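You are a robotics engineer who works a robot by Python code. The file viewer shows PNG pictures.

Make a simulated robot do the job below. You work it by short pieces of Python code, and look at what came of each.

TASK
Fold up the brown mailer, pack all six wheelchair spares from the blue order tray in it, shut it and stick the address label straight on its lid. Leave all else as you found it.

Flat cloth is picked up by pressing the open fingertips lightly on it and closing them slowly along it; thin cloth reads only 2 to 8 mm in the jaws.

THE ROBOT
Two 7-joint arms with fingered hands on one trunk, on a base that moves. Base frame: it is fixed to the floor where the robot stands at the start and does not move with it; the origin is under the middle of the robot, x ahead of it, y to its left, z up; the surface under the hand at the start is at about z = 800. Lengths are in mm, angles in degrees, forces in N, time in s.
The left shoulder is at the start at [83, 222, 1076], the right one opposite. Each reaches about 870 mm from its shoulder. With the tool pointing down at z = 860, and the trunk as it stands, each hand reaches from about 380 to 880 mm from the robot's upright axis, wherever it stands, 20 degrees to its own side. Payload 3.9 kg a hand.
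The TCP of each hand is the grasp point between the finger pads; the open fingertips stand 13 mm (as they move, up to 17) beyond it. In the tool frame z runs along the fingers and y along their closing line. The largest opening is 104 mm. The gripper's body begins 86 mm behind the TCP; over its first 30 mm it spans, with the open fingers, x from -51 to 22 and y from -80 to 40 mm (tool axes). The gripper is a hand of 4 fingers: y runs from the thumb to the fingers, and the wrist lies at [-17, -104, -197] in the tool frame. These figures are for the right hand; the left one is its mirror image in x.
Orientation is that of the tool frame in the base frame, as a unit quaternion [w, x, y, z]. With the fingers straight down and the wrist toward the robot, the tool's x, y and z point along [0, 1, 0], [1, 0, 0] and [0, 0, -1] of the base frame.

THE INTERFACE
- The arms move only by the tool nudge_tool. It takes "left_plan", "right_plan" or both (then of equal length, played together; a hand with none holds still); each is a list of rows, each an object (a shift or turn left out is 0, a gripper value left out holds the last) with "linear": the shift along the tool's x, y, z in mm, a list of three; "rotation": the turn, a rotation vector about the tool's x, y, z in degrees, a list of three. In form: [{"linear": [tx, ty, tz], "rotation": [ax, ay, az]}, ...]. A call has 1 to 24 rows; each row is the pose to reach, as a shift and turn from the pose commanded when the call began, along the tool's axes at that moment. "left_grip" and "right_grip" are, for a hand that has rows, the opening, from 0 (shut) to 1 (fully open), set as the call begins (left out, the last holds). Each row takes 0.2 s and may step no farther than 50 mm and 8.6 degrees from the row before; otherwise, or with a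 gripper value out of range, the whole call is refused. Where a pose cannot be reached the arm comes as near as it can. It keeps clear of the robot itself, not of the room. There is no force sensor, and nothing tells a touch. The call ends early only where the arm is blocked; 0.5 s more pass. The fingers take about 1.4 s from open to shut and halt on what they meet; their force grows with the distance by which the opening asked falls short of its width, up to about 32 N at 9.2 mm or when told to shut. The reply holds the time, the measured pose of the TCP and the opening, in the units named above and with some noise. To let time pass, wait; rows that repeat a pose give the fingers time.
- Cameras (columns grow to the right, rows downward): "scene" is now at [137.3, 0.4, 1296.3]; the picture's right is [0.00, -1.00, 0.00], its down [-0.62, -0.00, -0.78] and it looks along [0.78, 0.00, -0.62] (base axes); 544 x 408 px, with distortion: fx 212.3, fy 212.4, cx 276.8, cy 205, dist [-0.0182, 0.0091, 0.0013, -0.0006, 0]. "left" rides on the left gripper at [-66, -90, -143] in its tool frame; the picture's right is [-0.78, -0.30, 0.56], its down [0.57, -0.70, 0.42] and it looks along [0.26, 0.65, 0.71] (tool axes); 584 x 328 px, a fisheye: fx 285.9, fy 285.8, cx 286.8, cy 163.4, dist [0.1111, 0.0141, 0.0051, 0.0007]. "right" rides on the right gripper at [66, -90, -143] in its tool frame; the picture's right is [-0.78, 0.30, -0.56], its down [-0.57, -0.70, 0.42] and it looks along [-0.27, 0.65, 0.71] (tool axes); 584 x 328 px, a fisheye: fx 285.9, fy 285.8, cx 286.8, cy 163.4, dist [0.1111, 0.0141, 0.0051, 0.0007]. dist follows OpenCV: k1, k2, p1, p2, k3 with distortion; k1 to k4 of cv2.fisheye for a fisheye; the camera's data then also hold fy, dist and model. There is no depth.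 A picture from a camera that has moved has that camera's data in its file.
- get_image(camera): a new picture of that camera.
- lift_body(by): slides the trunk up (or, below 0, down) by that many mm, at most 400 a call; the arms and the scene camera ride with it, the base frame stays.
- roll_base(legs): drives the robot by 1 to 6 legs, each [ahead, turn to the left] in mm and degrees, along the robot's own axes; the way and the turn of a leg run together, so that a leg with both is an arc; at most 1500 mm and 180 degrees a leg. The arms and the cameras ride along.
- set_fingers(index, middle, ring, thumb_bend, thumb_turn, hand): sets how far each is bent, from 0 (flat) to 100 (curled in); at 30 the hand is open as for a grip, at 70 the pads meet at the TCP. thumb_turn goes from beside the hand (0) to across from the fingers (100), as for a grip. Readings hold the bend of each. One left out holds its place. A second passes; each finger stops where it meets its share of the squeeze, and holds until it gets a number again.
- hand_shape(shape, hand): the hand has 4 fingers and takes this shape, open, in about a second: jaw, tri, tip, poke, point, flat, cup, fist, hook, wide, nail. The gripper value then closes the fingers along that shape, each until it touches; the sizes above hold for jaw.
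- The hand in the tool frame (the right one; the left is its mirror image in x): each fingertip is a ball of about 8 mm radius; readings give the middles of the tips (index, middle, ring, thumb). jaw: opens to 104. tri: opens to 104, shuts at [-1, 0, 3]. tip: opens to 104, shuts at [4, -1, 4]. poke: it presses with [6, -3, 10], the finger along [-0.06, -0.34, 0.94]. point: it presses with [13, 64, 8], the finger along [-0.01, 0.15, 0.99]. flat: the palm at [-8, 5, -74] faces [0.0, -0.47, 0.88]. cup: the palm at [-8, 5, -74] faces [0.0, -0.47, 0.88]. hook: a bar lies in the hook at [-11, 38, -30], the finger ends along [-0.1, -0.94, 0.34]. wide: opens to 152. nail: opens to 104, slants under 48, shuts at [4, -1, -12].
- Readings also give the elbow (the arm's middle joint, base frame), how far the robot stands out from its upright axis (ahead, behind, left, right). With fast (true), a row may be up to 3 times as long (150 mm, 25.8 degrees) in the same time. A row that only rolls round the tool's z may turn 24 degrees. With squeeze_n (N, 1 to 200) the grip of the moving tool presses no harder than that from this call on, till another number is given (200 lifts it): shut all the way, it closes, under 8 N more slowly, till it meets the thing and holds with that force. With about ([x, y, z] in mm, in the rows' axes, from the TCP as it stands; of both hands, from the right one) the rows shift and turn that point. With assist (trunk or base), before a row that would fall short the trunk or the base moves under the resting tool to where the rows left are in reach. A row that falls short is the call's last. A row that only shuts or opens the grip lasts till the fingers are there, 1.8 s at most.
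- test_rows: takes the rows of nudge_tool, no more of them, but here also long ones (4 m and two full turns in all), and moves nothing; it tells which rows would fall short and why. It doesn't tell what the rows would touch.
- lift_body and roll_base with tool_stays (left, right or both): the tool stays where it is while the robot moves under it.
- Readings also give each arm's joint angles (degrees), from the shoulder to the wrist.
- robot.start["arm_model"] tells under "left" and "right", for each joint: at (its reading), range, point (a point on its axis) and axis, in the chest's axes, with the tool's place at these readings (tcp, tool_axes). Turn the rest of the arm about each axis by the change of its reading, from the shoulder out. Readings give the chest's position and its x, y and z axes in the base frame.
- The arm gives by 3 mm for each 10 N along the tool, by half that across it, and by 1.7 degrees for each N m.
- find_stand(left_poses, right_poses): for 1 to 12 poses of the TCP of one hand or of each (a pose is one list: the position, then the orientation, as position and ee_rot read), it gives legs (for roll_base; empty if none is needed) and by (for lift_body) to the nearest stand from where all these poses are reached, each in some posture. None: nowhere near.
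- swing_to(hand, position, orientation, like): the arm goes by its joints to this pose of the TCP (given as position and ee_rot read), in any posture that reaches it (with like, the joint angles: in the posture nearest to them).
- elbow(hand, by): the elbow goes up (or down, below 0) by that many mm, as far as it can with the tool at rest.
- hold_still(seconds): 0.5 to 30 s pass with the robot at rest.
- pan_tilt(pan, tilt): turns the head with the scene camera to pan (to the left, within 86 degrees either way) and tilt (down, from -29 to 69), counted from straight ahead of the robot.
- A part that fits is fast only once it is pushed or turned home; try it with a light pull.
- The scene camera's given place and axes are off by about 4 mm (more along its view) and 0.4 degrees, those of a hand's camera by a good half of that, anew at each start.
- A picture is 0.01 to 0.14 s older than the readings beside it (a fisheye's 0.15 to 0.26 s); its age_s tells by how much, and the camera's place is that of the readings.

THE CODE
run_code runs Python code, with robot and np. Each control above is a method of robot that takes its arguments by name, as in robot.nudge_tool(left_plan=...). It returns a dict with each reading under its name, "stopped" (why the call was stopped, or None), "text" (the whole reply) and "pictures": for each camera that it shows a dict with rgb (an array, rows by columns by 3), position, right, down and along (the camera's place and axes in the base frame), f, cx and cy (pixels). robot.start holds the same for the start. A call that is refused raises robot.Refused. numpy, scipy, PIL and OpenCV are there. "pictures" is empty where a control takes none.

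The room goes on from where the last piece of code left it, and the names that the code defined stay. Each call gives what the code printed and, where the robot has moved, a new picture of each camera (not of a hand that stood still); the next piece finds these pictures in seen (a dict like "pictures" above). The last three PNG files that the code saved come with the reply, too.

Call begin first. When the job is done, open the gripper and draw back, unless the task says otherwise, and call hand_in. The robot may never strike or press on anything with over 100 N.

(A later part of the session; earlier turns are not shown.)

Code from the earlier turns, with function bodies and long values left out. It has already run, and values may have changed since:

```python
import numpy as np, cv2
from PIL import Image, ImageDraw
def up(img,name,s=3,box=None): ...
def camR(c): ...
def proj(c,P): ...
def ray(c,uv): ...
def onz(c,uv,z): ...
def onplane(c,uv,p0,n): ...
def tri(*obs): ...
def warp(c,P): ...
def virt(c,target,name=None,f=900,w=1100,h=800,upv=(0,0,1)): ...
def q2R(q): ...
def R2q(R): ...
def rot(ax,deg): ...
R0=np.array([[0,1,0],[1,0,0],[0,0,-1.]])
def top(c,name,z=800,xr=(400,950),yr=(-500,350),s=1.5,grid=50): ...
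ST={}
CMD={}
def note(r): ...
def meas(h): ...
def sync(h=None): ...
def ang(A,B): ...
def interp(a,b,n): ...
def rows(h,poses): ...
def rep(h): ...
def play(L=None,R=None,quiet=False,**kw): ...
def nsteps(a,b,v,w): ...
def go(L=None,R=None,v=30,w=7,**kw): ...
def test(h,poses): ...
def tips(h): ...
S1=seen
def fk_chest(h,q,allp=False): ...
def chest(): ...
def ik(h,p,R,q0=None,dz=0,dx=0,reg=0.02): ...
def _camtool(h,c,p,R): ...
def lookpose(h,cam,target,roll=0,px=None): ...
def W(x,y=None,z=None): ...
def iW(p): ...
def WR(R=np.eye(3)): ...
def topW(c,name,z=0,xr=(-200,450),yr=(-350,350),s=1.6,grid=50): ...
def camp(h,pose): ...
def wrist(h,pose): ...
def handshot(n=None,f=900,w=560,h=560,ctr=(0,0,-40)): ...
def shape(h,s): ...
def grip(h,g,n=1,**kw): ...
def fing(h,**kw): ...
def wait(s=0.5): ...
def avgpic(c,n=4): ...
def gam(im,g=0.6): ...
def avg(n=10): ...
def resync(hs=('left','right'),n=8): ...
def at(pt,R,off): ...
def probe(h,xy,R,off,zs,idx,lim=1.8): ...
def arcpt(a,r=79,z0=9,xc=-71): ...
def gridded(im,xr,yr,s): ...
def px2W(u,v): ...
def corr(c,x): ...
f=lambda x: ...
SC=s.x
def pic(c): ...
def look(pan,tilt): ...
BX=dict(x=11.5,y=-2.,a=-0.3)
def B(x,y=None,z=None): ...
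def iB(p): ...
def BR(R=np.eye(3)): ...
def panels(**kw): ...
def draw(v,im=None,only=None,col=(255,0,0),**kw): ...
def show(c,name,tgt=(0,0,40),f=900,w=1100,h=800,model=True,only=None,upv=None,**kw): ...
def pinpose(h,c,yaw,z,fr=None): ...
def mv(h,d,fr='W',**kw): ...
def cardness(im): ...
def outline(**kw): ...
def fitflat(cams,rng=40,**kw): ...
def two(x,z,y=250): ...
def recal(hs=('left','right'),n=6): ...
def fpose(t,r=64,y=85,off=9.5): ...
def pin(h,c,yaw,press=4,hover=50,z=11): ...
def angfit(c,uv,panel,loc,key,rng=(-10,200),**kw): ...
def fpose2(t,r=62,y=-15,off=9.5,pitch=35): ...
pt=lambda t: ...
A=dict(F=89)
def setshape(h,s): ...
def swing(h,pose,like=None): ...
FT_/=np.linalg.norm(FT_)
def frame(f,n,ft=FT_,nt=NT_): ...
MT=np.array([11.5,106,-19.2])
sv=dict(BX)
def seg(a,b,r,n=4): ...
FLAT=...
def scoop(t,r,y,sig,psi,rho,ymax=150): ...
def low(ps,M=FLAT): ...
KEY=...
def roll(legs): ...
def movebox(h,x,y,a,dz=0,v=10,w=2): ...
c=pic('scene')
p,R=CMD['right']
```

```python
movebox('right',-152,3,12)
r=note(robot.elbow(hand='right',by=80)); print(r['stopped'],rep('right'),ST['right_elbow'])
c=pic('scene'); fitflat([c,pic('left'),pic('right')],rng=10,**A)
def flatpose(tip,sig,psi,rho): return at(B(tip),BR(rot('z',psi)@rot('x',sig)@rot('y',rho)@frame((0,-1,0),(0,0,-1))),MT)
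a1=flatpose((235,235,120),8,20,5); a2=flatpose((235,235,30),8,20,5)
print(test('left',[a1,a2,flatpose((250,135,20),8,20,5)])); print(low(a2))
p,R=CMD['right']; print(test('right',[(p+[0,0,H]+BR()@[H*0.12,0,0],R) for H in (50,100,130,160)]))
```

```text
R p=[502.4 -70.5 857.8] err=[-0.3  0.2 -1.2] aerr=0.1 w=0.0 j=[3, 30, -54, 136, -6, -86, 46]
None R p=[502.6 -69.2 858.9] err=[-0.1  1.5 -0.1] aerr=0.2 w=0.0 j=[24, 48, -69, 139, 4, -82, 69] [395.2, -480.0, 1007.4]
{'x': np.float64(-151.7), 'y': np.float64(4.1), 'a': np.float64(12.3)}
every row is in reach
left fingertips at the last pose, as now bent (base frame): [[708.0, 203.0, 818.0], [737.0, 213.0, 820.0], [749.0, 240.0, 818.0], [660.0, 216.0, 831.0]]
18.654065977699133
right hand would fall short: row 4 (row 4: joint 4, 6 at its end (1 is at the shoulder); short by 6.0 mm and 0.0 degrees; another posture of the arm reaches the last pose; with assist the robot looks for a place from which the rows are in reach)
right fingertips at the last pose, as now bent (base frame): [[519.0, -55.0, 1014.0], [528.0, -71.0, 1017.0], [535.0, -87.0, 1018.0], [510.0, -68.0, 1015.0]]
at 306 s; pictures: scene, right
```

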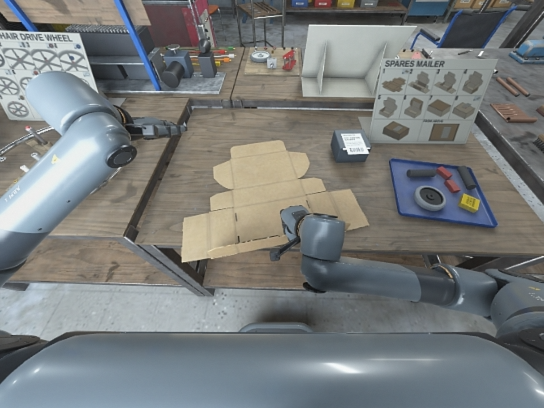

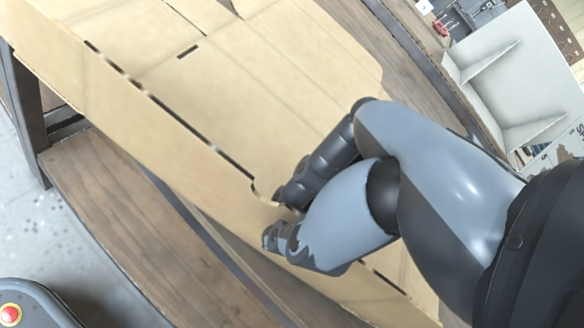

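```python
go(L=a1); go(L=a2,v=20); print(iB(tips('left')))
p,R=CMD['right']; Rgrip=(p.copy(),R.copy())
go(R=(p+[0,0,125]+BR()@[15,0,0],R),v=10); wait(0.5)
cl=pic('left'); show(cl,'a.png',(240,150,25),f=600,model=False); show(pic('scene'),'b.png',(100,50,30),f=700,**A);
```

```text
L p=[605.3 349.7 862.8] err=[1.2 0.2 0.1] aerr=0.3 w=0.0 j=[15, 48, 2, 82, 101, -72, -62]
L p=[606.  352.6 778.9] err=[1.9 3.1 6.2] aerr=1.0 w=0.0 j=[17, 42, -2, 68, 98, -71, -74]
[[207.6 238.1  32.1]
 [237.6 236.   35.2]
 [260.  254.8  33.1]
 [168.9 270.3  46. ]]
R p=[516.1 -63.4 983.8] err=[-0.2  1.  -0.2] aerr=0.2 w=0.0 j=[21, 24, -46, 144, 8, -109, 46]
at 313 s; pictures: scene, right, left, a.png, b.png
```

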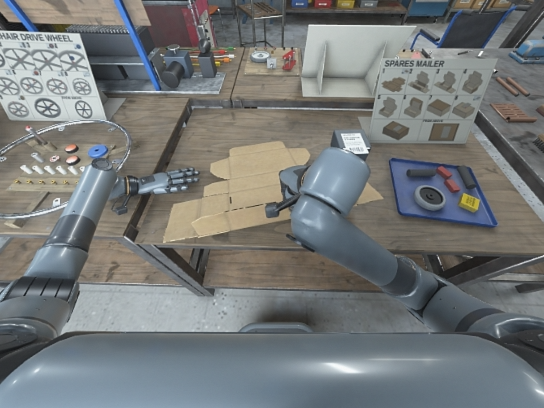

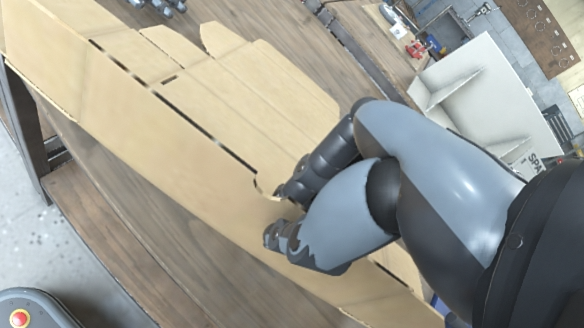

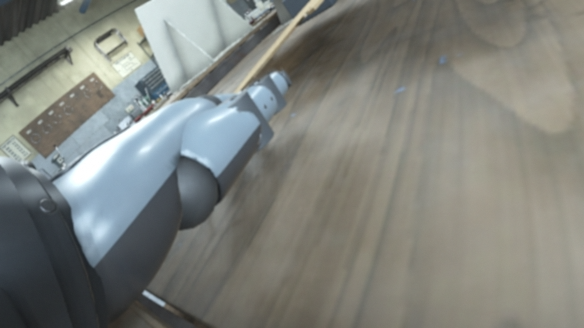

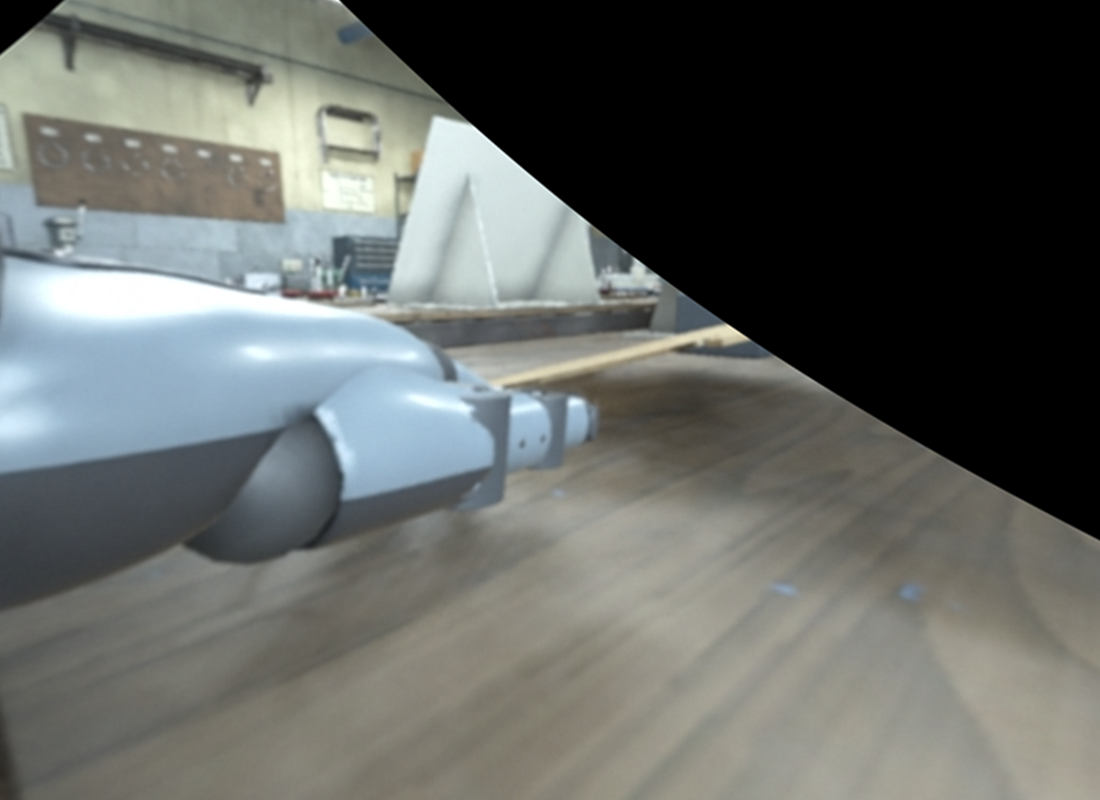

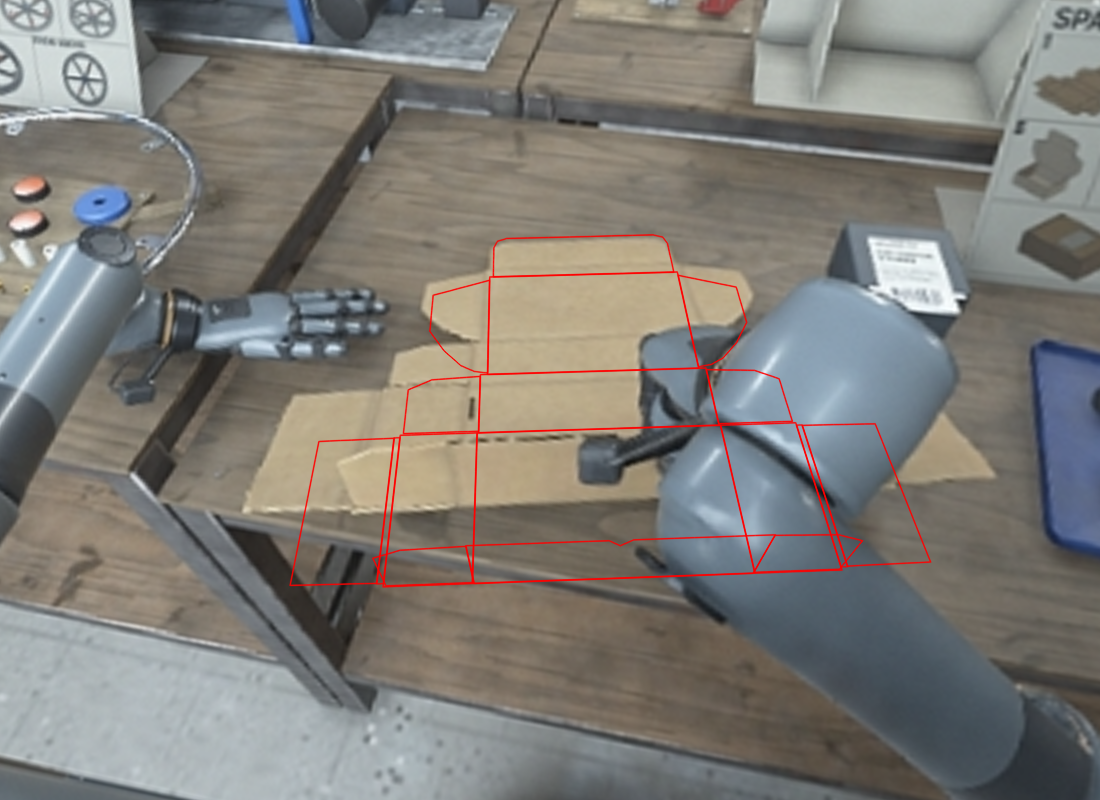

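```python
print(rep('left'),iW(wrist('left',meas('left'))),iW(camp('left',meas('left'))))
cA=pic('scene')
go(L=flatpose((235,235,45),14,20,5),v=10); print(iW(wrist('left',meas('left'))),iW(camp('left',meas('left'))))
cB=pic('scene')
va=virt(cA,W(-60,480,50),None,f=1100,w=800,h=800); vb=virt(cB,W(-60,480,50),None,f=1100,w=800,h=800)
Image.fromarray(np.hstack([va['rgb'],vb['rgb']])).save('a.png')
s0=corr(robot.start['pictures']['scene'],SC); s1=corr(S1['scene'],SC)
v0=virt(s0,W(-100,480,0),None,f=900,w=800,h=800); v1=virt(s1,W(-100,480,0),None,f=900,w=800,h=800)
Image.fromarray(np.hstack([v0['rgb'],v1['rgb']])).save('b.png')
```

```text
L p=[606.  353.  778.4] err=[1.9 3.5 5.7] aerr=1.5 w=0.0 j=[17, 42, -2, 69, 98, -70, -73] [-102.4  509.8  122.2] [-155.1  435.4   82.3]
L p=[600.7 353.8 797.8] err=[0.5 0.4 0.4] aerr=0.3 w=0.0 j=[16, 45, -3, 75, 95, -70, -65]
[-99.1 501.9 155.1] [-154.1  430.2  113.3]
at 314 s; pictures: scene, left, a.png, b.png
```

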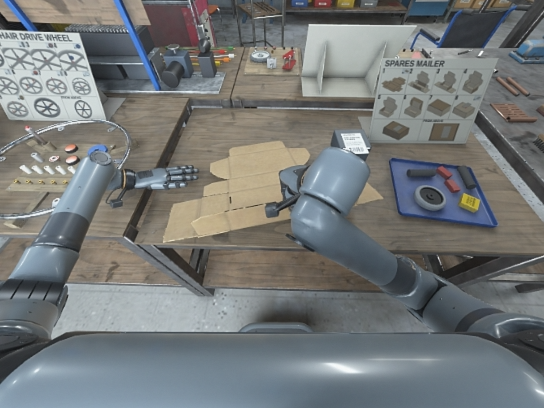

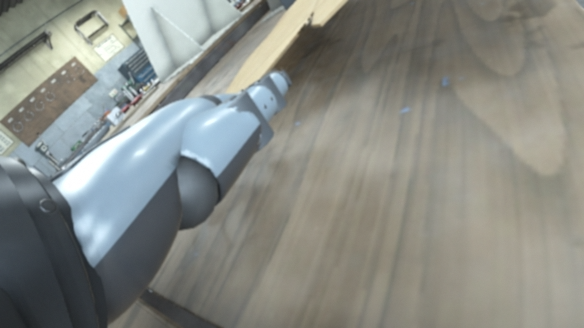

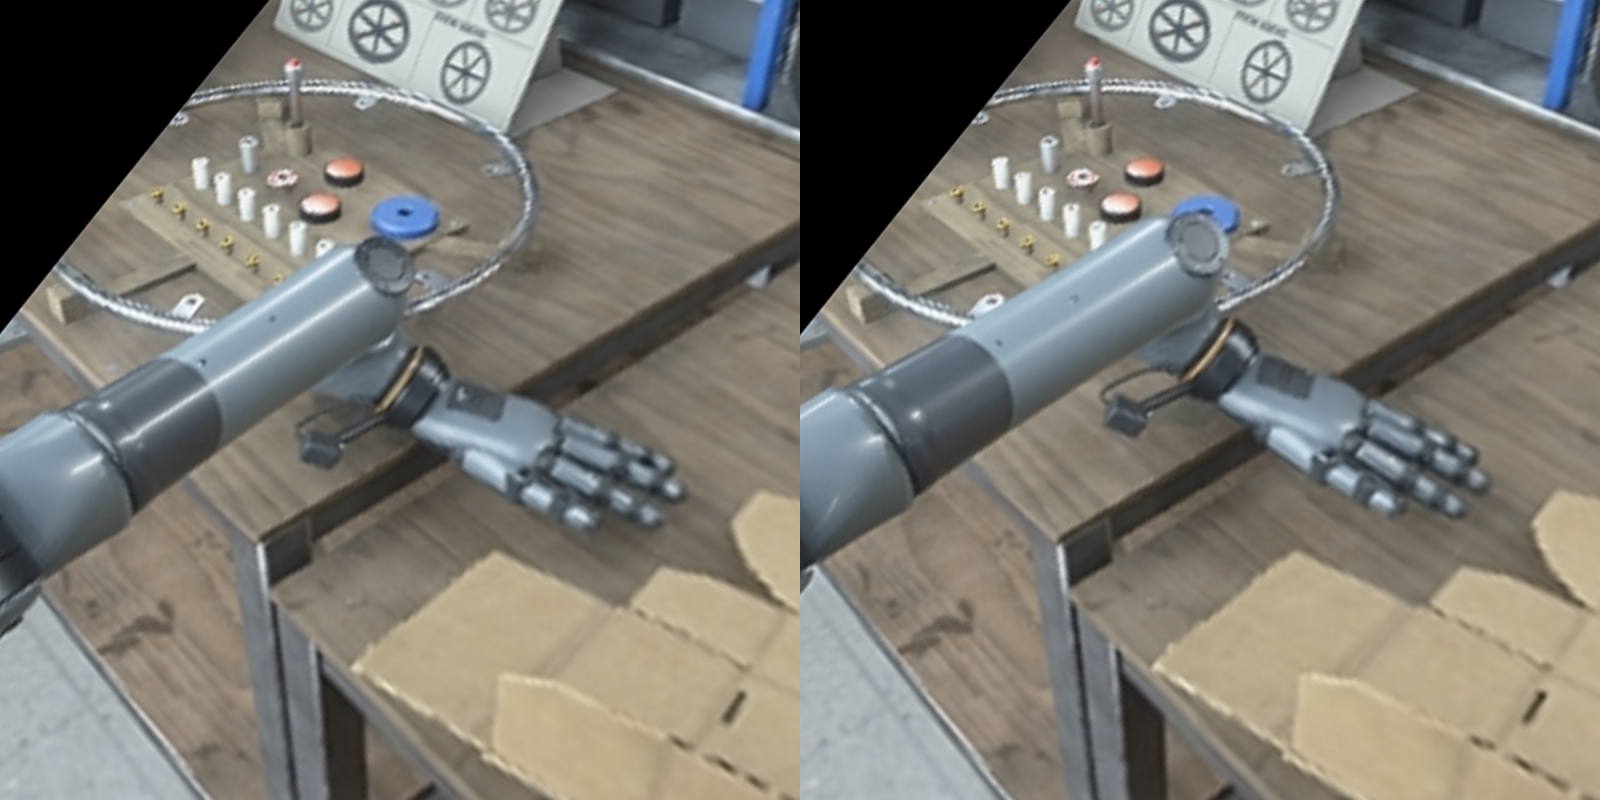

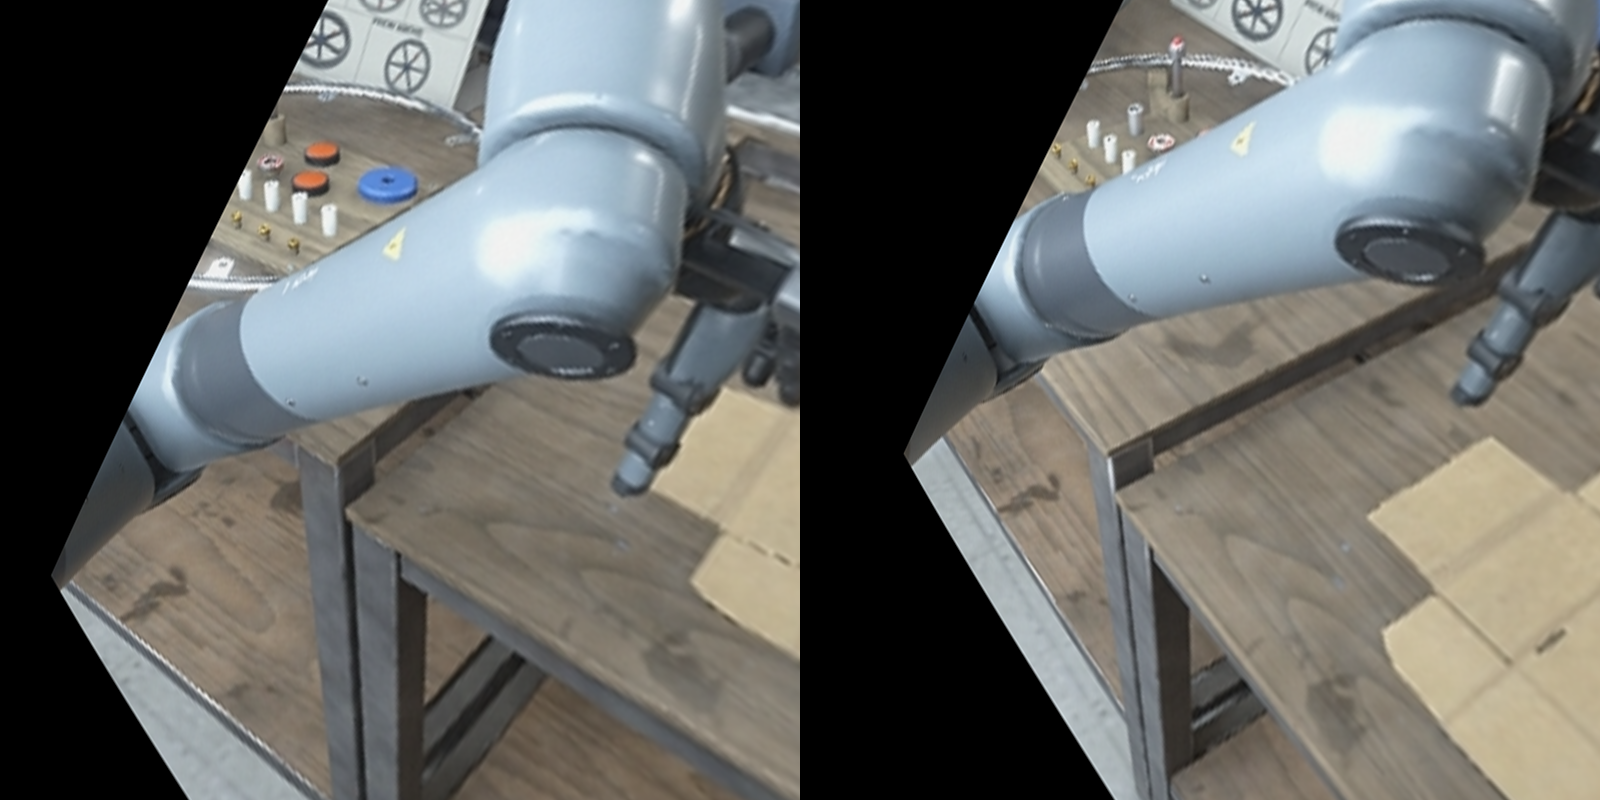

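```python
p_,e=tri((va,(260,543)),(v0,(337,458)),(v1,(305,455))); print('neighbour corner',iW(p_),e)
go(R=Rgrip,v=10)
go(L=flatpose((235,235,70),16,20,5),v=15)
movebox('right',-152,-58,13.5)
c=pic('scene'); fitflat([c,pic('right')],rng=10,**A); show(c,'a.png',(50,0,0),f=700,**A)
print(iW(onz(c,[(391,160),(401,215)],815)))
```

```text
neighbour corner [-228.1  435.8   49.5] [2.4, 2.3, 0.4]
R p=[502.6 -68.5 858.5] err=[-0.1  2.2 -0.5] aerr=0.2 w=0.0 j=[6, 33, -56, 136, -5, -86, 49]
L p=[599.  354.4 827.1] err=[-0.1 -0.1  1.3] aerr=0.3 w=0.0 j=[16, 49, -4, 80, 95, -71, -60]
R p=[ 517.4 -131.7  858.4] err=[ 0.2  1.  -0.6] aerr=0.2 w=0.0 j=[-2, 44, -46, 142, 2, -78, 45]
{'x': np.float64(-155.6), 'y': np.float64(-55.1), 'a': np.float64(16.28)}
[[ 115.9 -447.3   15. ]
 [-136.2 -402.4   15. ]]
at 321 s; pictures: scene, right, left, a.png
```

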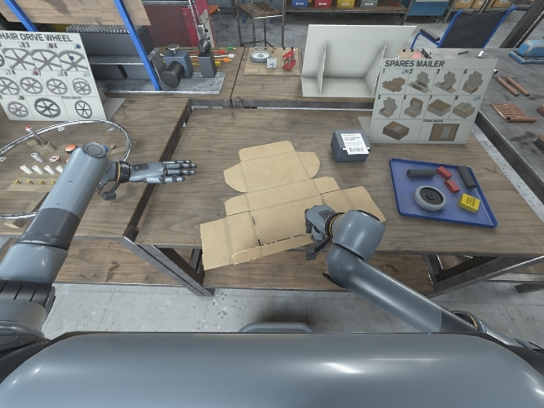

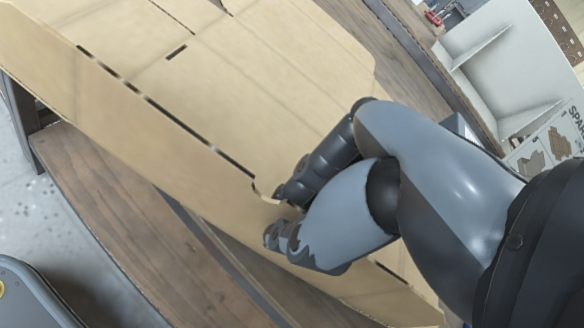

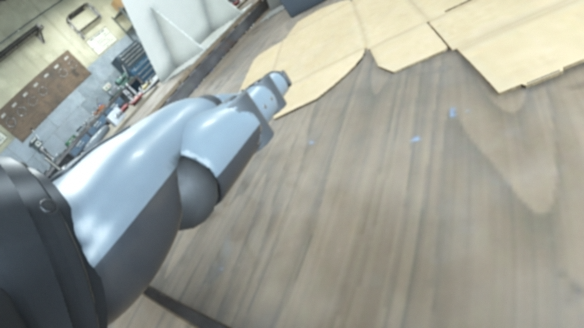

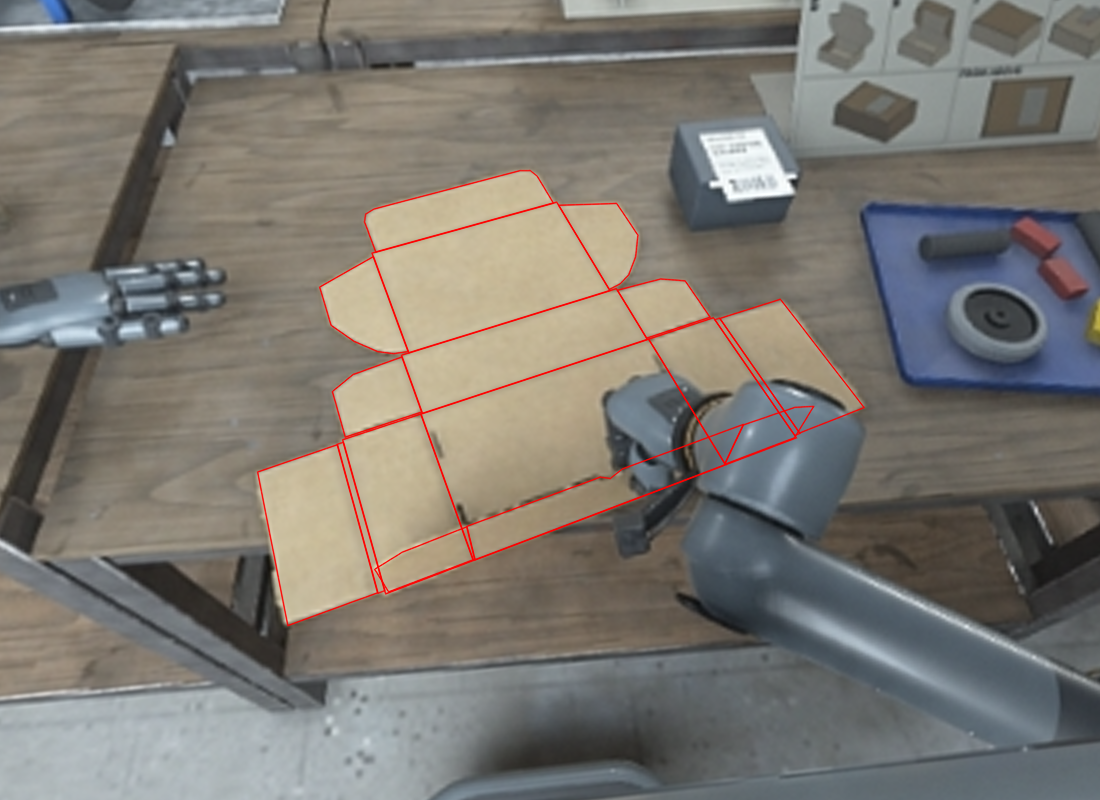

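```python
p,R=CMD['right']; Rgrip=(p.copy(),R.copy())
print(test('right',[(p+[0,0,H]+BR()@[H*0.2,0,0],R) for H in (50,100,125)]))
for tip,sg in [((235,215,30),16),((245,200,18),16),((250,135,16),14)]:
    a=flatpose(tip,sg,20,5); print(iW(wrist('left',a)),iW(camp('left',a)),round(low(a)),ik('left',*a))
```

```text
every row is in reach
right fingertips at the last pose, as now bent (base frame): [[538.0, -113.0, 979.0], [547.0, -128.0, 981.0], [557.0, -145.0, 983.0], [531.0, -125.0, 980.0]]
[-129.6  423.   148.2] [-180.6  348.8  105.8] 20 (array([  7.1,  43.9,  -8.1,  93.5,  85.4, -59.5, -50. ]), 0.006778190070347783)
[-115.8  411.4  136.2] [-166.8  337.2   93.8] 8 (array([ 10. ,  41.9, -10.4,  89.9,  84.1, -58.5, -50.7]), 0.0063664260149175105)
[-95.1 353.6 125.5] [-145.2  278.3   84.1] 6 (array([ 14. ,  35.8, -14.9,  88.5,  78.4, -54.8, -47.1]), 0.008357633967133049)
at 321 s; pictures: scene
```

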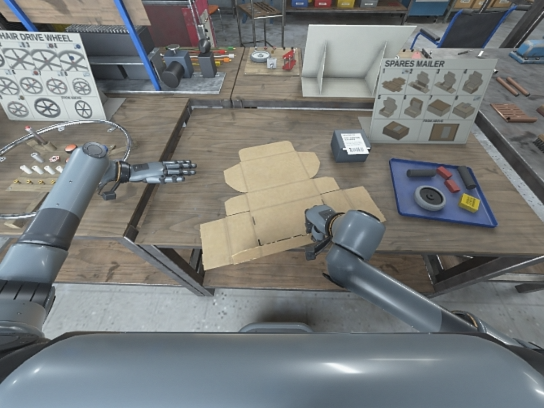

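```python
go(R=(p+[0,0,128]+BR()@[18,0,0],R),v=10)
go(L=flatpose((250,215,60),18,14,5),v=20); go(L=flatpose((250,200,19),18,14,5),v=10); print(iB(tips('left')))
cl=pic('left'); c=pic('scene'); cr=pic('right')
vl=show(cl,'a.png',(240,150,35),f=900,model=False); vs=show(c,'b.png',(200,150,30),f=1500,model=False);
```

```text
R p=[ 532.7 -124.1  986.7] err=[-0.2 -0.1 -0.3] aerr=0.3 w=0.0 j=[3, -4, -31, 144, -11, -112, 7]
L p=[611.7 295.4 819.7] err=[ 1.6 -1.3  0.5] aerr=0.3 w=0.0 j=[16, 46, -9, 88, 89, -68, -53]
L p=[619.3 283.  779.6] err=[ 2.  -0.6  1.4] aerr=0.2 w=0.0 j=[17, 43, -12, 83, 88, -65, -57]
[[221.5 203.9  19.4]
 [251.3 198.3  20.3]
 [275.4 215.   19.5]
 [187.2 237.2  40.4]]
at 326 s; pictures: scene, right, left, a.png, b.png
```

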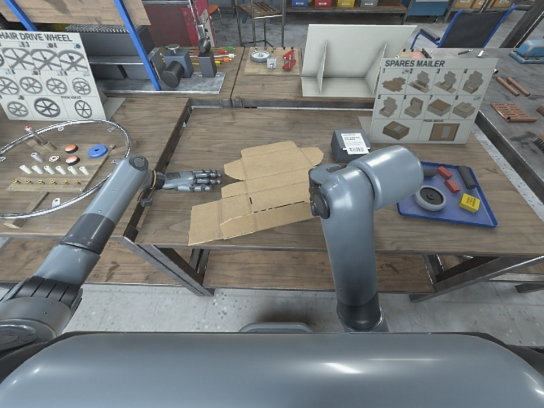

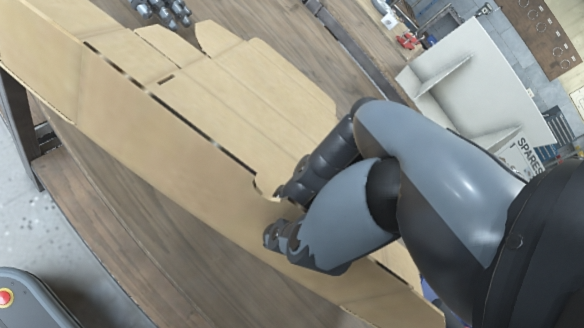

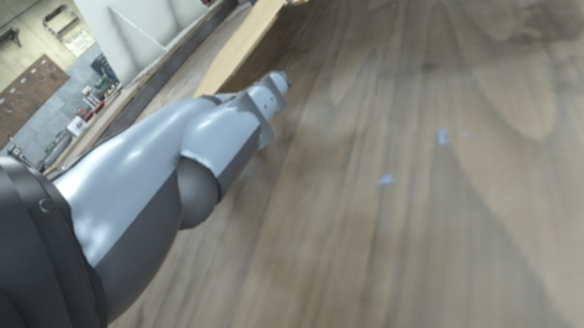

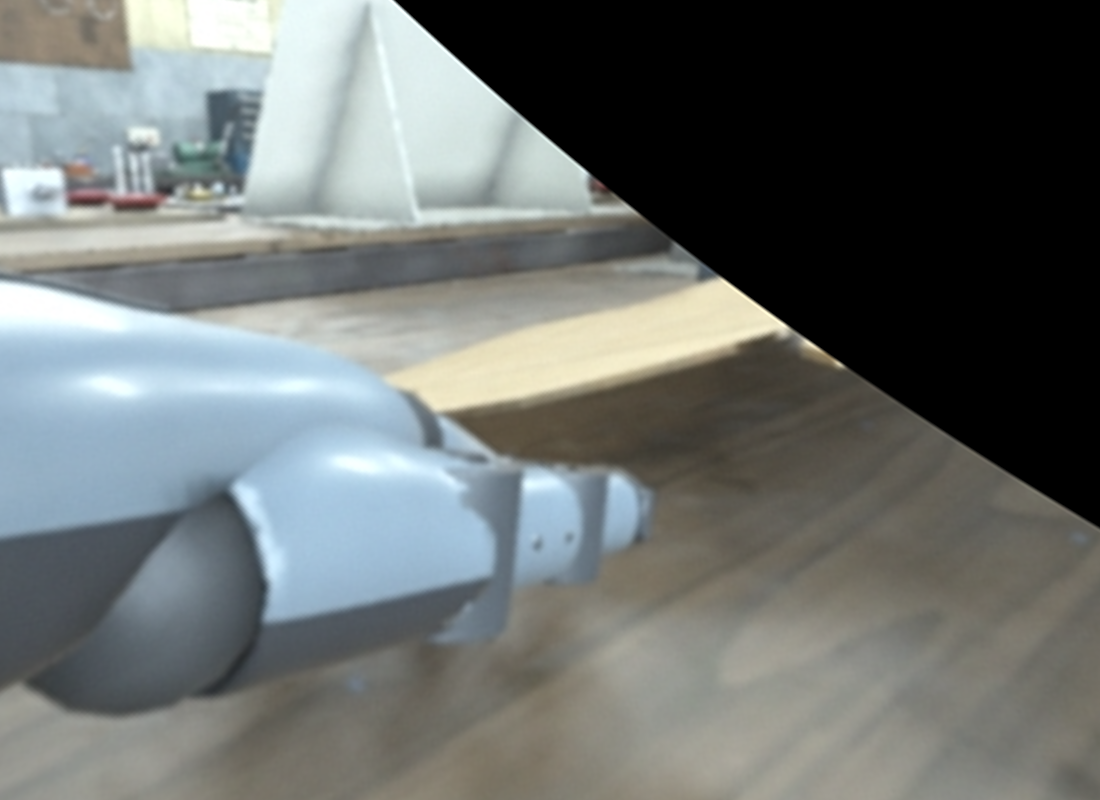

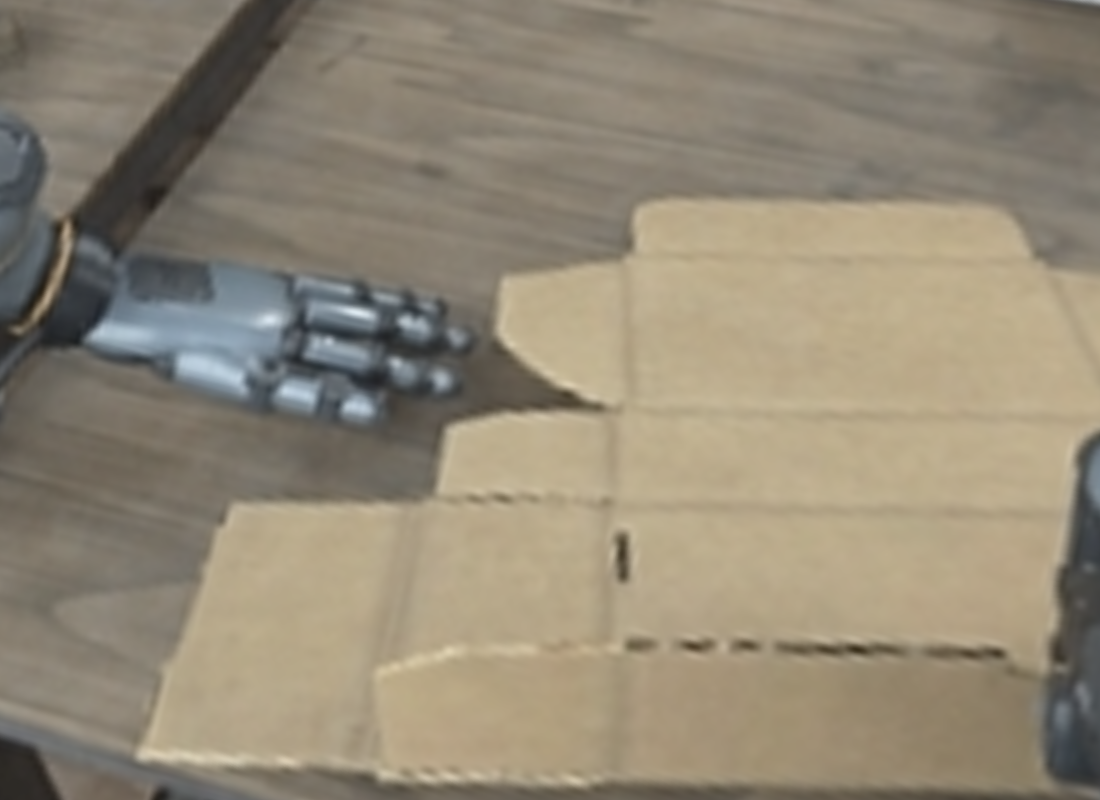

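```python
p_,e=tri((vl,(785,330)),(vs,(612,405))); print(iB(p_),e)
for uv in [(497,335),(500,278),(445,430),(438,497),(232,503)]:
    print(uv,[iB(onz(vs,uv,800+z)) for z in (25,40,55)])
for uv in [(450,413),(520,402),(640,378)]:
    print(uv,[iB(onz(vl,uv,800+z)) for z in (30,38,46)])
```

```text
[174.9 119.9  56.1] [1.2, 1.2]
(497, 335) [array([251.1, 178.6,  25. ]), array([236.2, 177.7,  40. ]), array([221.4, 176.9,  55. ])]
(500, 278) [array([295.3, 178.3,  25. ]), array([279.3, 177.4,  40. ]), array([263.3, 176.6,  55. ])]
(445, 430) [array([183.8, 202.6,  25. ]), array([170.8, 201.1,  40. ]), array([157.7, 199.7,  55. ])]
(438, 497) [array([140.9, 203.7,  25. ]), array([128.9, 202.2,  40. ]), array([117. , 200.7,  55. ])]
(232, 503) [array([136.5, 302.6,  25. ]), array([124.7, 298.5,  40. ]), array([112.9, 294.4,  55. ])]
(450, 413) [array([269.6, 160.7,  30. ]), array([254.1, 185.5,  38. ]), array([238.6, 210.3,  46. ])]
(520, 402) [array([256. , 139.2,  30. ]), array([242. , 166.3,  38. ]), array([227.9, 193.4,  46. ])]
(640, 378) [array([232.3,  89.7,  30. ]), array([220.8, 122.1,  38. ]), array([209.3, 154.5,  46. ])]
at 326 s; pictures: none, as the robot has not moved
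```

```python
go(L=[flatpose((236,195,17),18,14,5),flatpose((238,160,15),15,14,5),flatpose((240,125,15),14,14,5)],v=8); print(iB(tips('left')))
go(R=(Rgrip[0]+[0,0,3],Rgrip[1]),v=8)
c=pic('scene'); show(c,'a.png',(100,50,30),f=900,**A);
```

```text
L p=[649.7 211.  768.6] err=[2.8 0.2 1.2] aerr=0.4 w=0.0 j=[18, 36, -16, 84, 83, -59, -53]
[[212.5 129.   14.1]
 [242.2 123.4  15.9]
 [266.4 140.   14.5]
 [177.9 163.5  32.3]]
R p=[ 517.9 -132.9  861.6] err=[ 0.7 -0.2 -0.4] aerr=0.3 w=0.0 j=[-16, 15, -36, 140, -7, -82, 16]
at 332 s; pictures: scene, right, left, a.png
```

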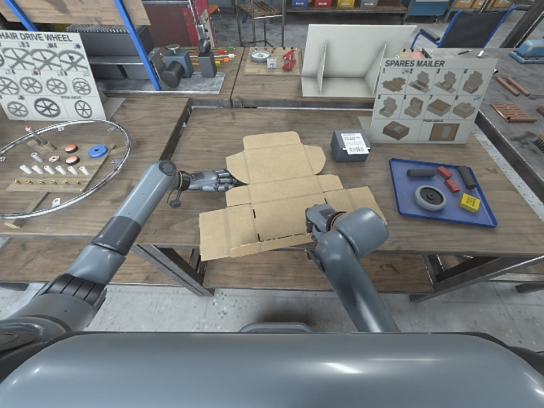

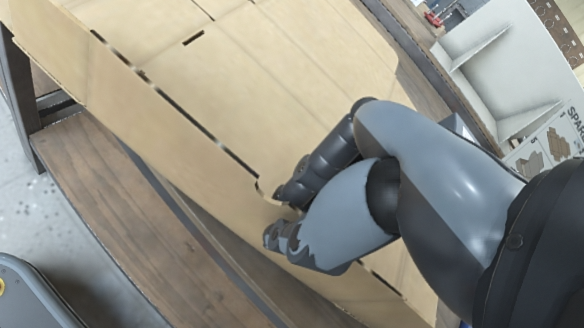

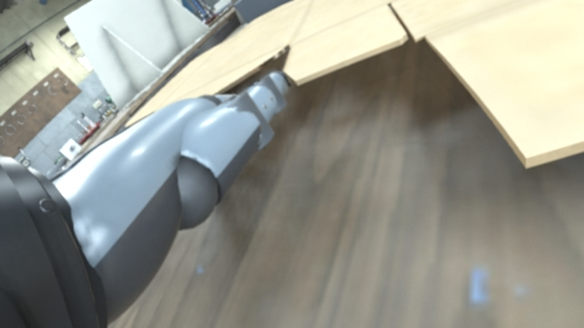

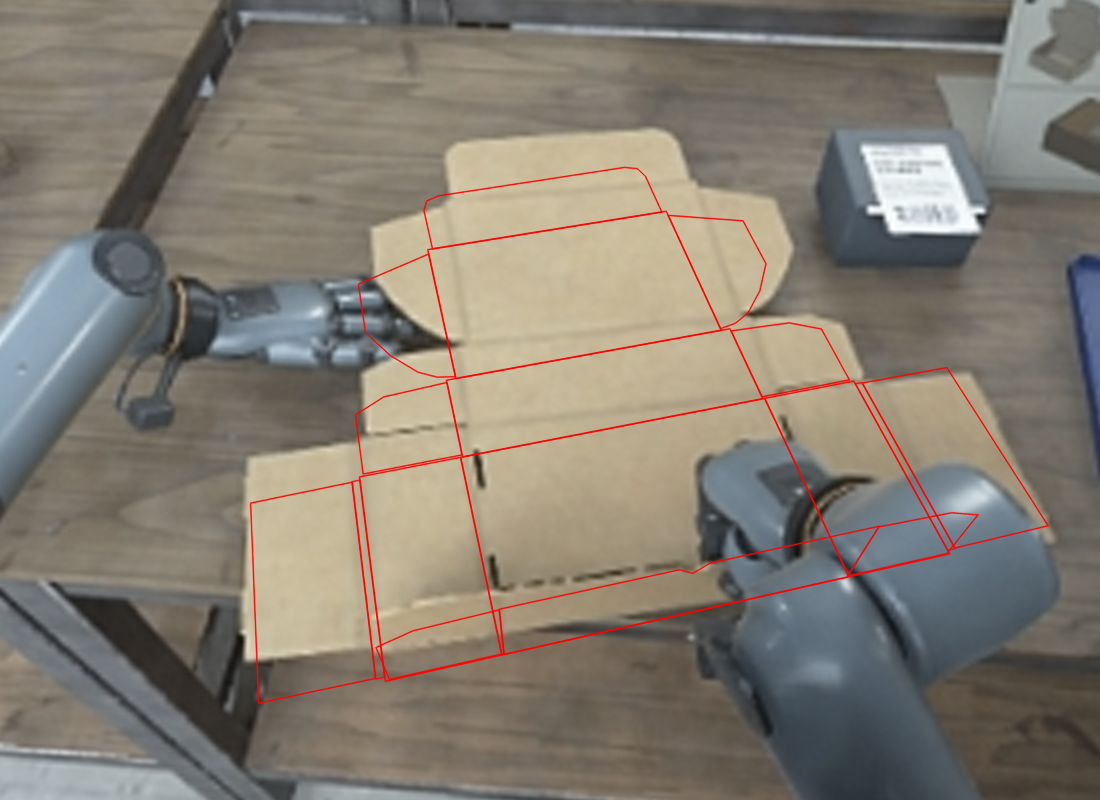

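```python
a=flatpose((240,125,23),14,14,-12); print(iB(a[0]+np.array(ST['left_fingertips'])@a[1].T),low(a),iW(camp('left',a)),iW(wrist('left',a)))
go(L=a,v=5,w=3); go(L=flatpose((275,108,23),14,14,-12),v=8); print(iB(tips('left')))
grip('right',0.5); mv('right',(0,0,75),v=20)
c=pic('scene'); show(c,'a.png',(100,50,30),f=900,**A);
```

```text
[[211.3 132.1  14.9]
 [239.6 126.   21.3]
 [264.6 139.6  29.4]
 [176.2 169.   24.4]] 5.356547195899566 [-140.1  289.7   69.1] [-91.  347.8 133.2]
L p=[662.1 225.2 774. ] err=[ 0.1 -0.3  0.6] aerr=0.3 w=0.0 j=[15, 37, -17, 89, 77, -52, -63]
L p=[701.3 226.4 774.6] err=[ 0.5 -1.1  1.2] aerr=0.3 w=0.0 j=[23, 34, -18, 79, 78, -53, -66]
[[246.9 114.7  16.5]
 [273.5 107.6  24.5]
 [299.7 121.2  30.1]
 [211.2 150.5  25.5]]
R p=[ 516.8 -131.8  917.4] err=[ -0.4   0.9 -19.6] aerr=0.2 w=51.0 j=[-13, 2, -35, 144, -12, -95, 7]
at 339 s; pictures: scene, right, left, a.png
```

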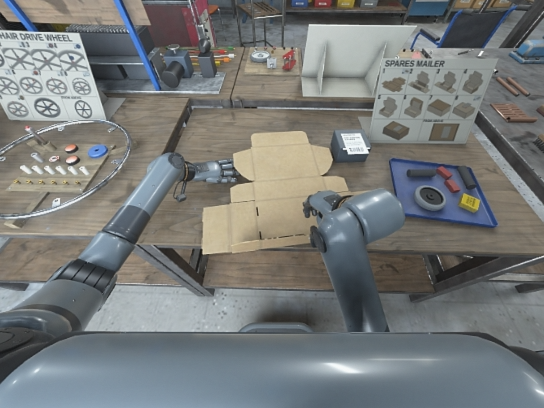

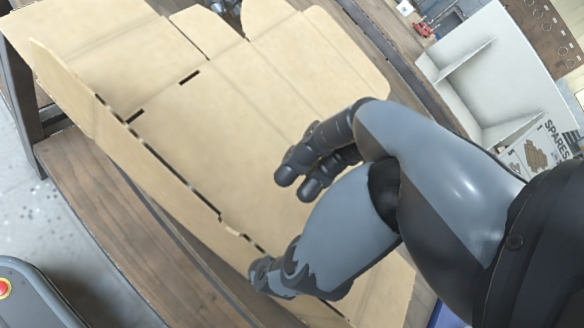

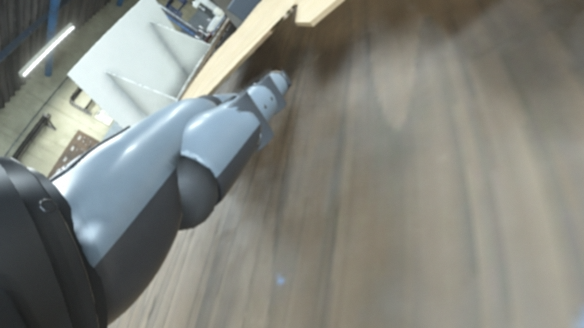

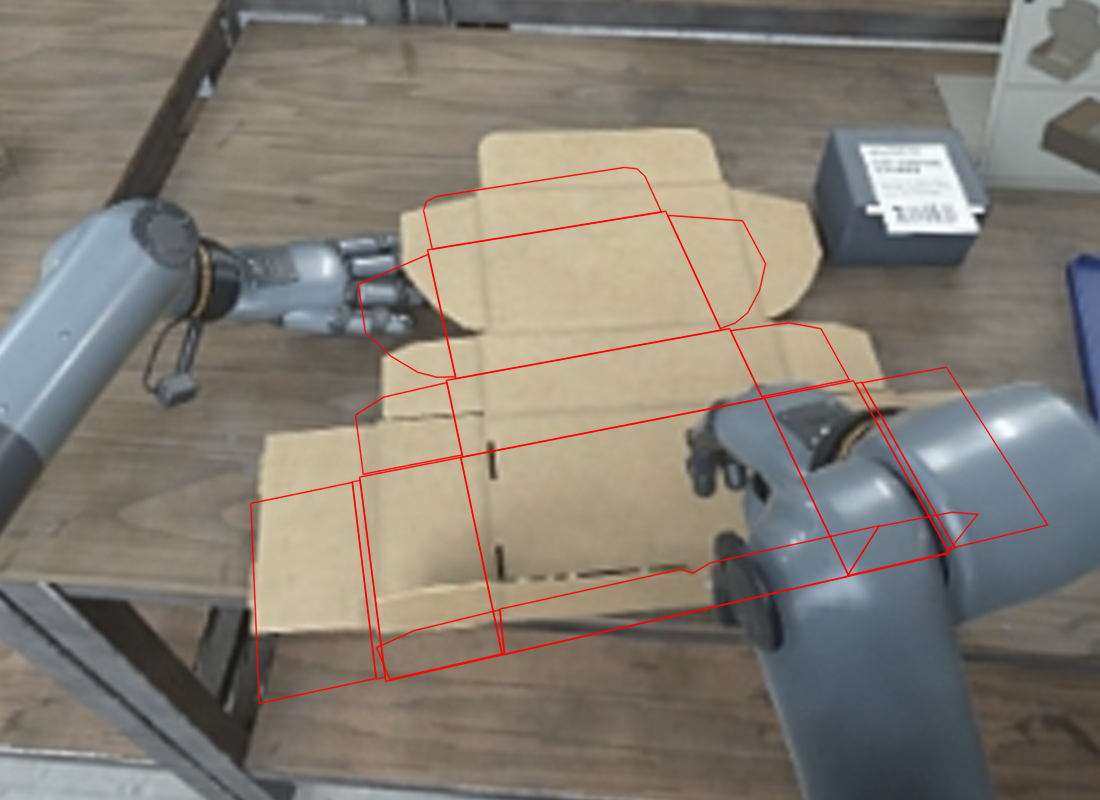

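```python
sync('right')
v=show(c,None,(100,50,30),f=900)
print(iW(onz(v,[(492,445),(494,478),(500,548),(503,580)],818)))
print(iW(onz(v,[(265,436)],828)),iW(onz(v,[(252,632)],815)))
go(R=(W(-150,-70,135),WR(rot('z',50)@R0)))
setshape('right','tip'); grip('right',0.85); wait(0.5); recal(('right',))
cr=pic('right'); c=pic('scene')
topW(cr,'a.png',z=12,xr=(-300,100),yr=(-300,300),s=2); topW(c,'b.png',z=12,xr=(-300,100),yr=(-300,300),s=2);
```

```text
[[-110.2   63.7   18. ]
 [-139.9   59.5   18. ]
 [-197.9   50.    18. ]
 [-222.5   45.8   18. ]]
[-117.7  236.2   28. ] [-267.8  211.6   15. ]
R p=[586.  -86.5 936.1] err=[ 2.1 -0.5  1.1] aerr=0.4 w=51.3 j=[11, 12, -21, 131, 29, -98, -8]
right tip [32.0, 93.0, 95.0, 36.0, 98.0] [[13.1, 55.7, 4.4], [-11.3, -4.1, -46.7], [-30.9, -6.9, -54.2], [-0.5, -60.1, 0.8]]
recal right [1.6 0.5 0. ] [0.5 0.5 0.6] 0.22
at 348 s; pictures: scene, right, a.png, b.png
```

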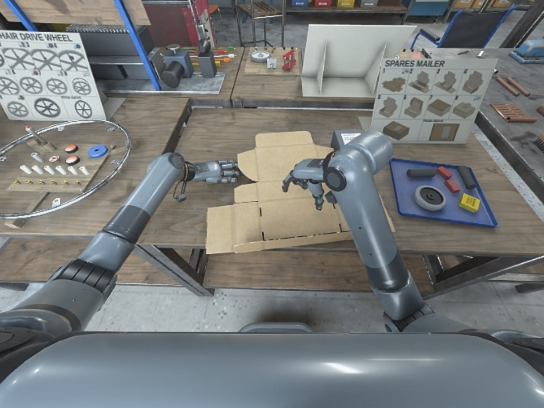

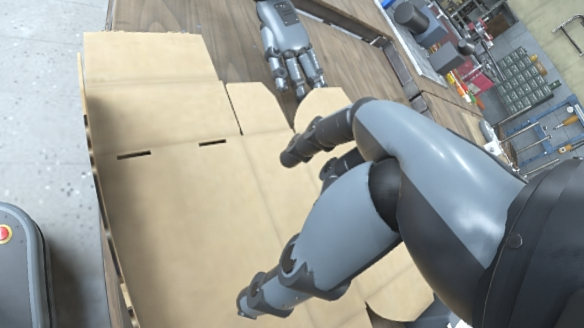

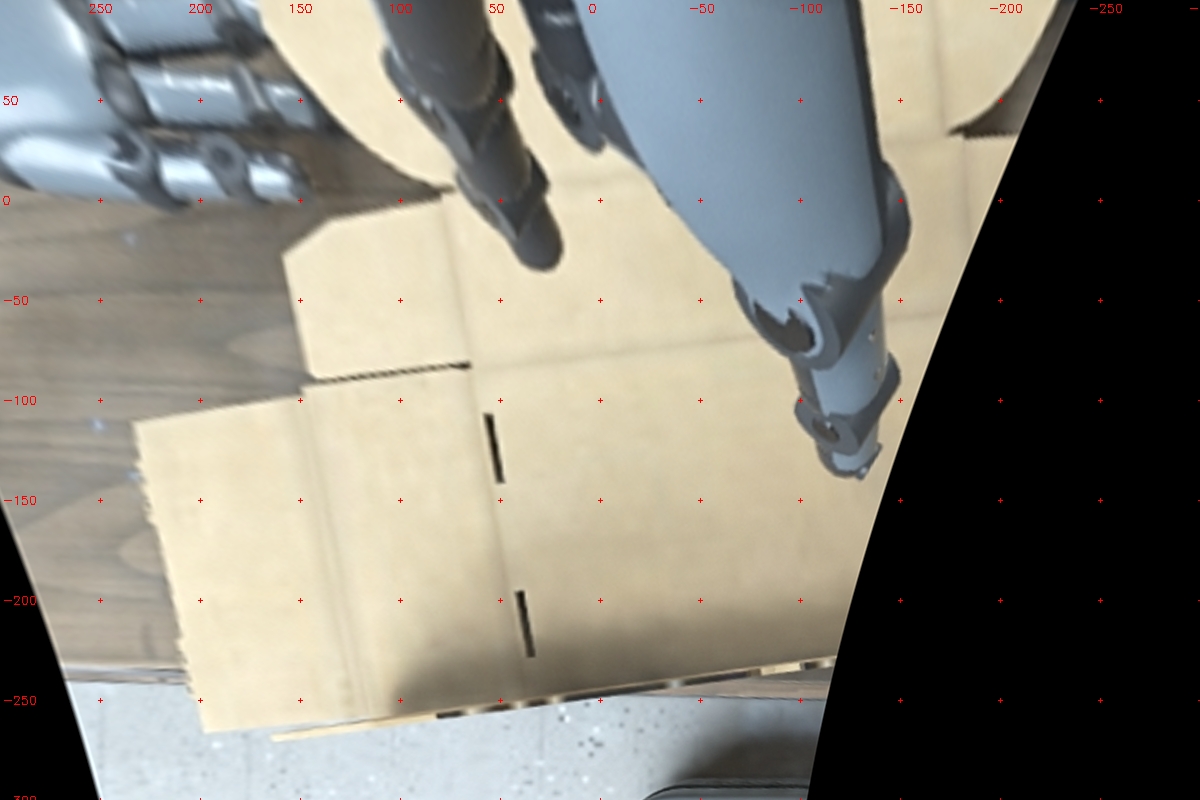

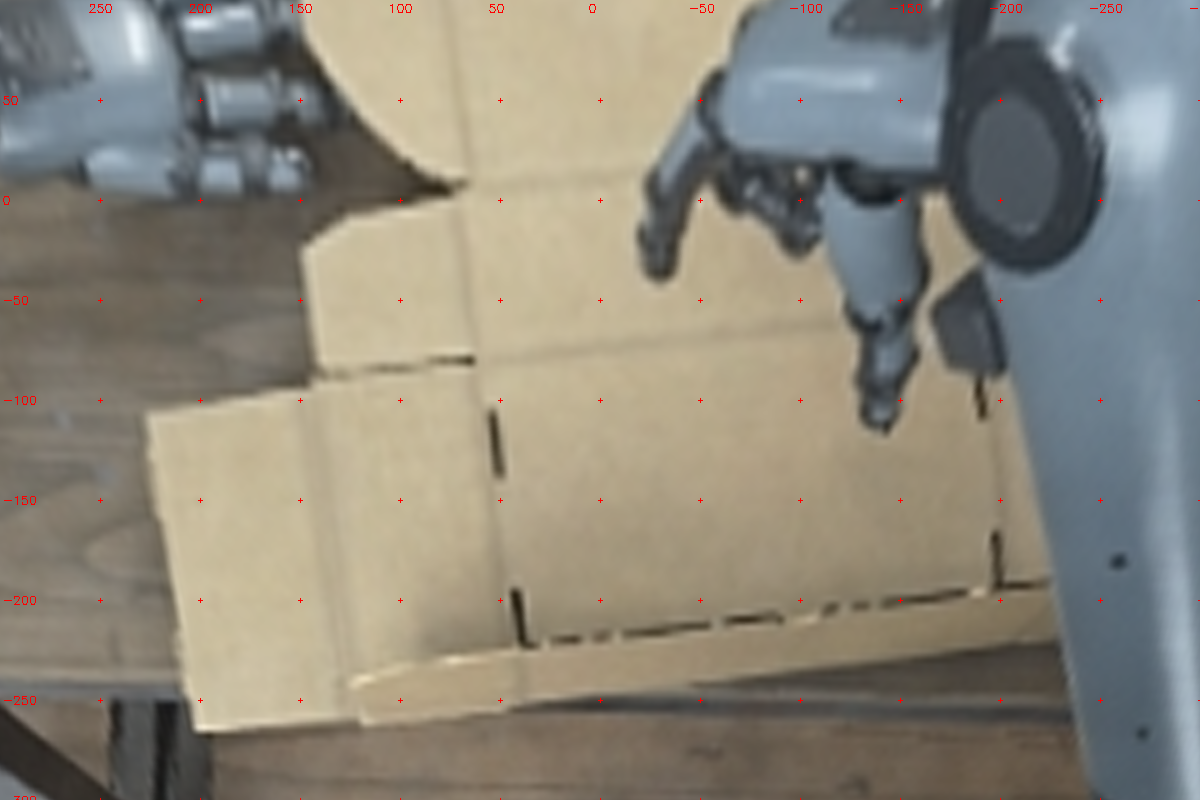

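```python
BX.update(x=-153,y=-75,a=8)
ps=pinpose('right',(-18,15),70,11); print(ik('right',*ps))
go(R=(ps[0]+[0,0,40],ps[1])); go(R=(ps[0]+[0,0,3],ps[1]),v=6); go(R=(ps[0]+[0,0,-9],ps[1]),v=3); print(iB(tips('right'))[[0,3]].ravel())
c=pic('scene'); cr=pic('right'); A.update(B=12); fitflat([c,cr],rng=10,**A); show(c,'a.png',(100,50,30),f=900,**A); print(iB(tips('left')))
```

```text
(array([  5.1,  16.5, -22.7, 118.3,  45. , -87.2, -40.6]), 0.0068838453875848995)
R p=[564.6 -83.9 854.1] err=[-1.3 -1.1 -0.5] aerr=0.3 w=87.6 j=[8, 18, -22, 122, 47, -92, -36]
R p=[563.6 -83.4 818.8] err=[-2.3 -0.6  1.2] aerr=0.3 w=87.6 j=[6, 18, -24, 119, 46, -87, -39]
R p=[564.1 -81.3 813. ] err=[-1.8  1.5  7.4] aerr=0.1 w=89.0 j=[6, 18, -24, 118, 46, -86, -39]
[ -6.5  67.1   7.9 -31.3 -35.1  10. ]
{'x': np.float64(-151.0), 'y': np.float64(-74.6), 'a': np.float64(7.72)}
[[225.2 171.8  10.9]
 [253.7 166.9  23.8]
 [274.8 186.5  25.7]
 [184.5 200.3  24.8]]
at 353 s; pictures: scene, right, a.png
```

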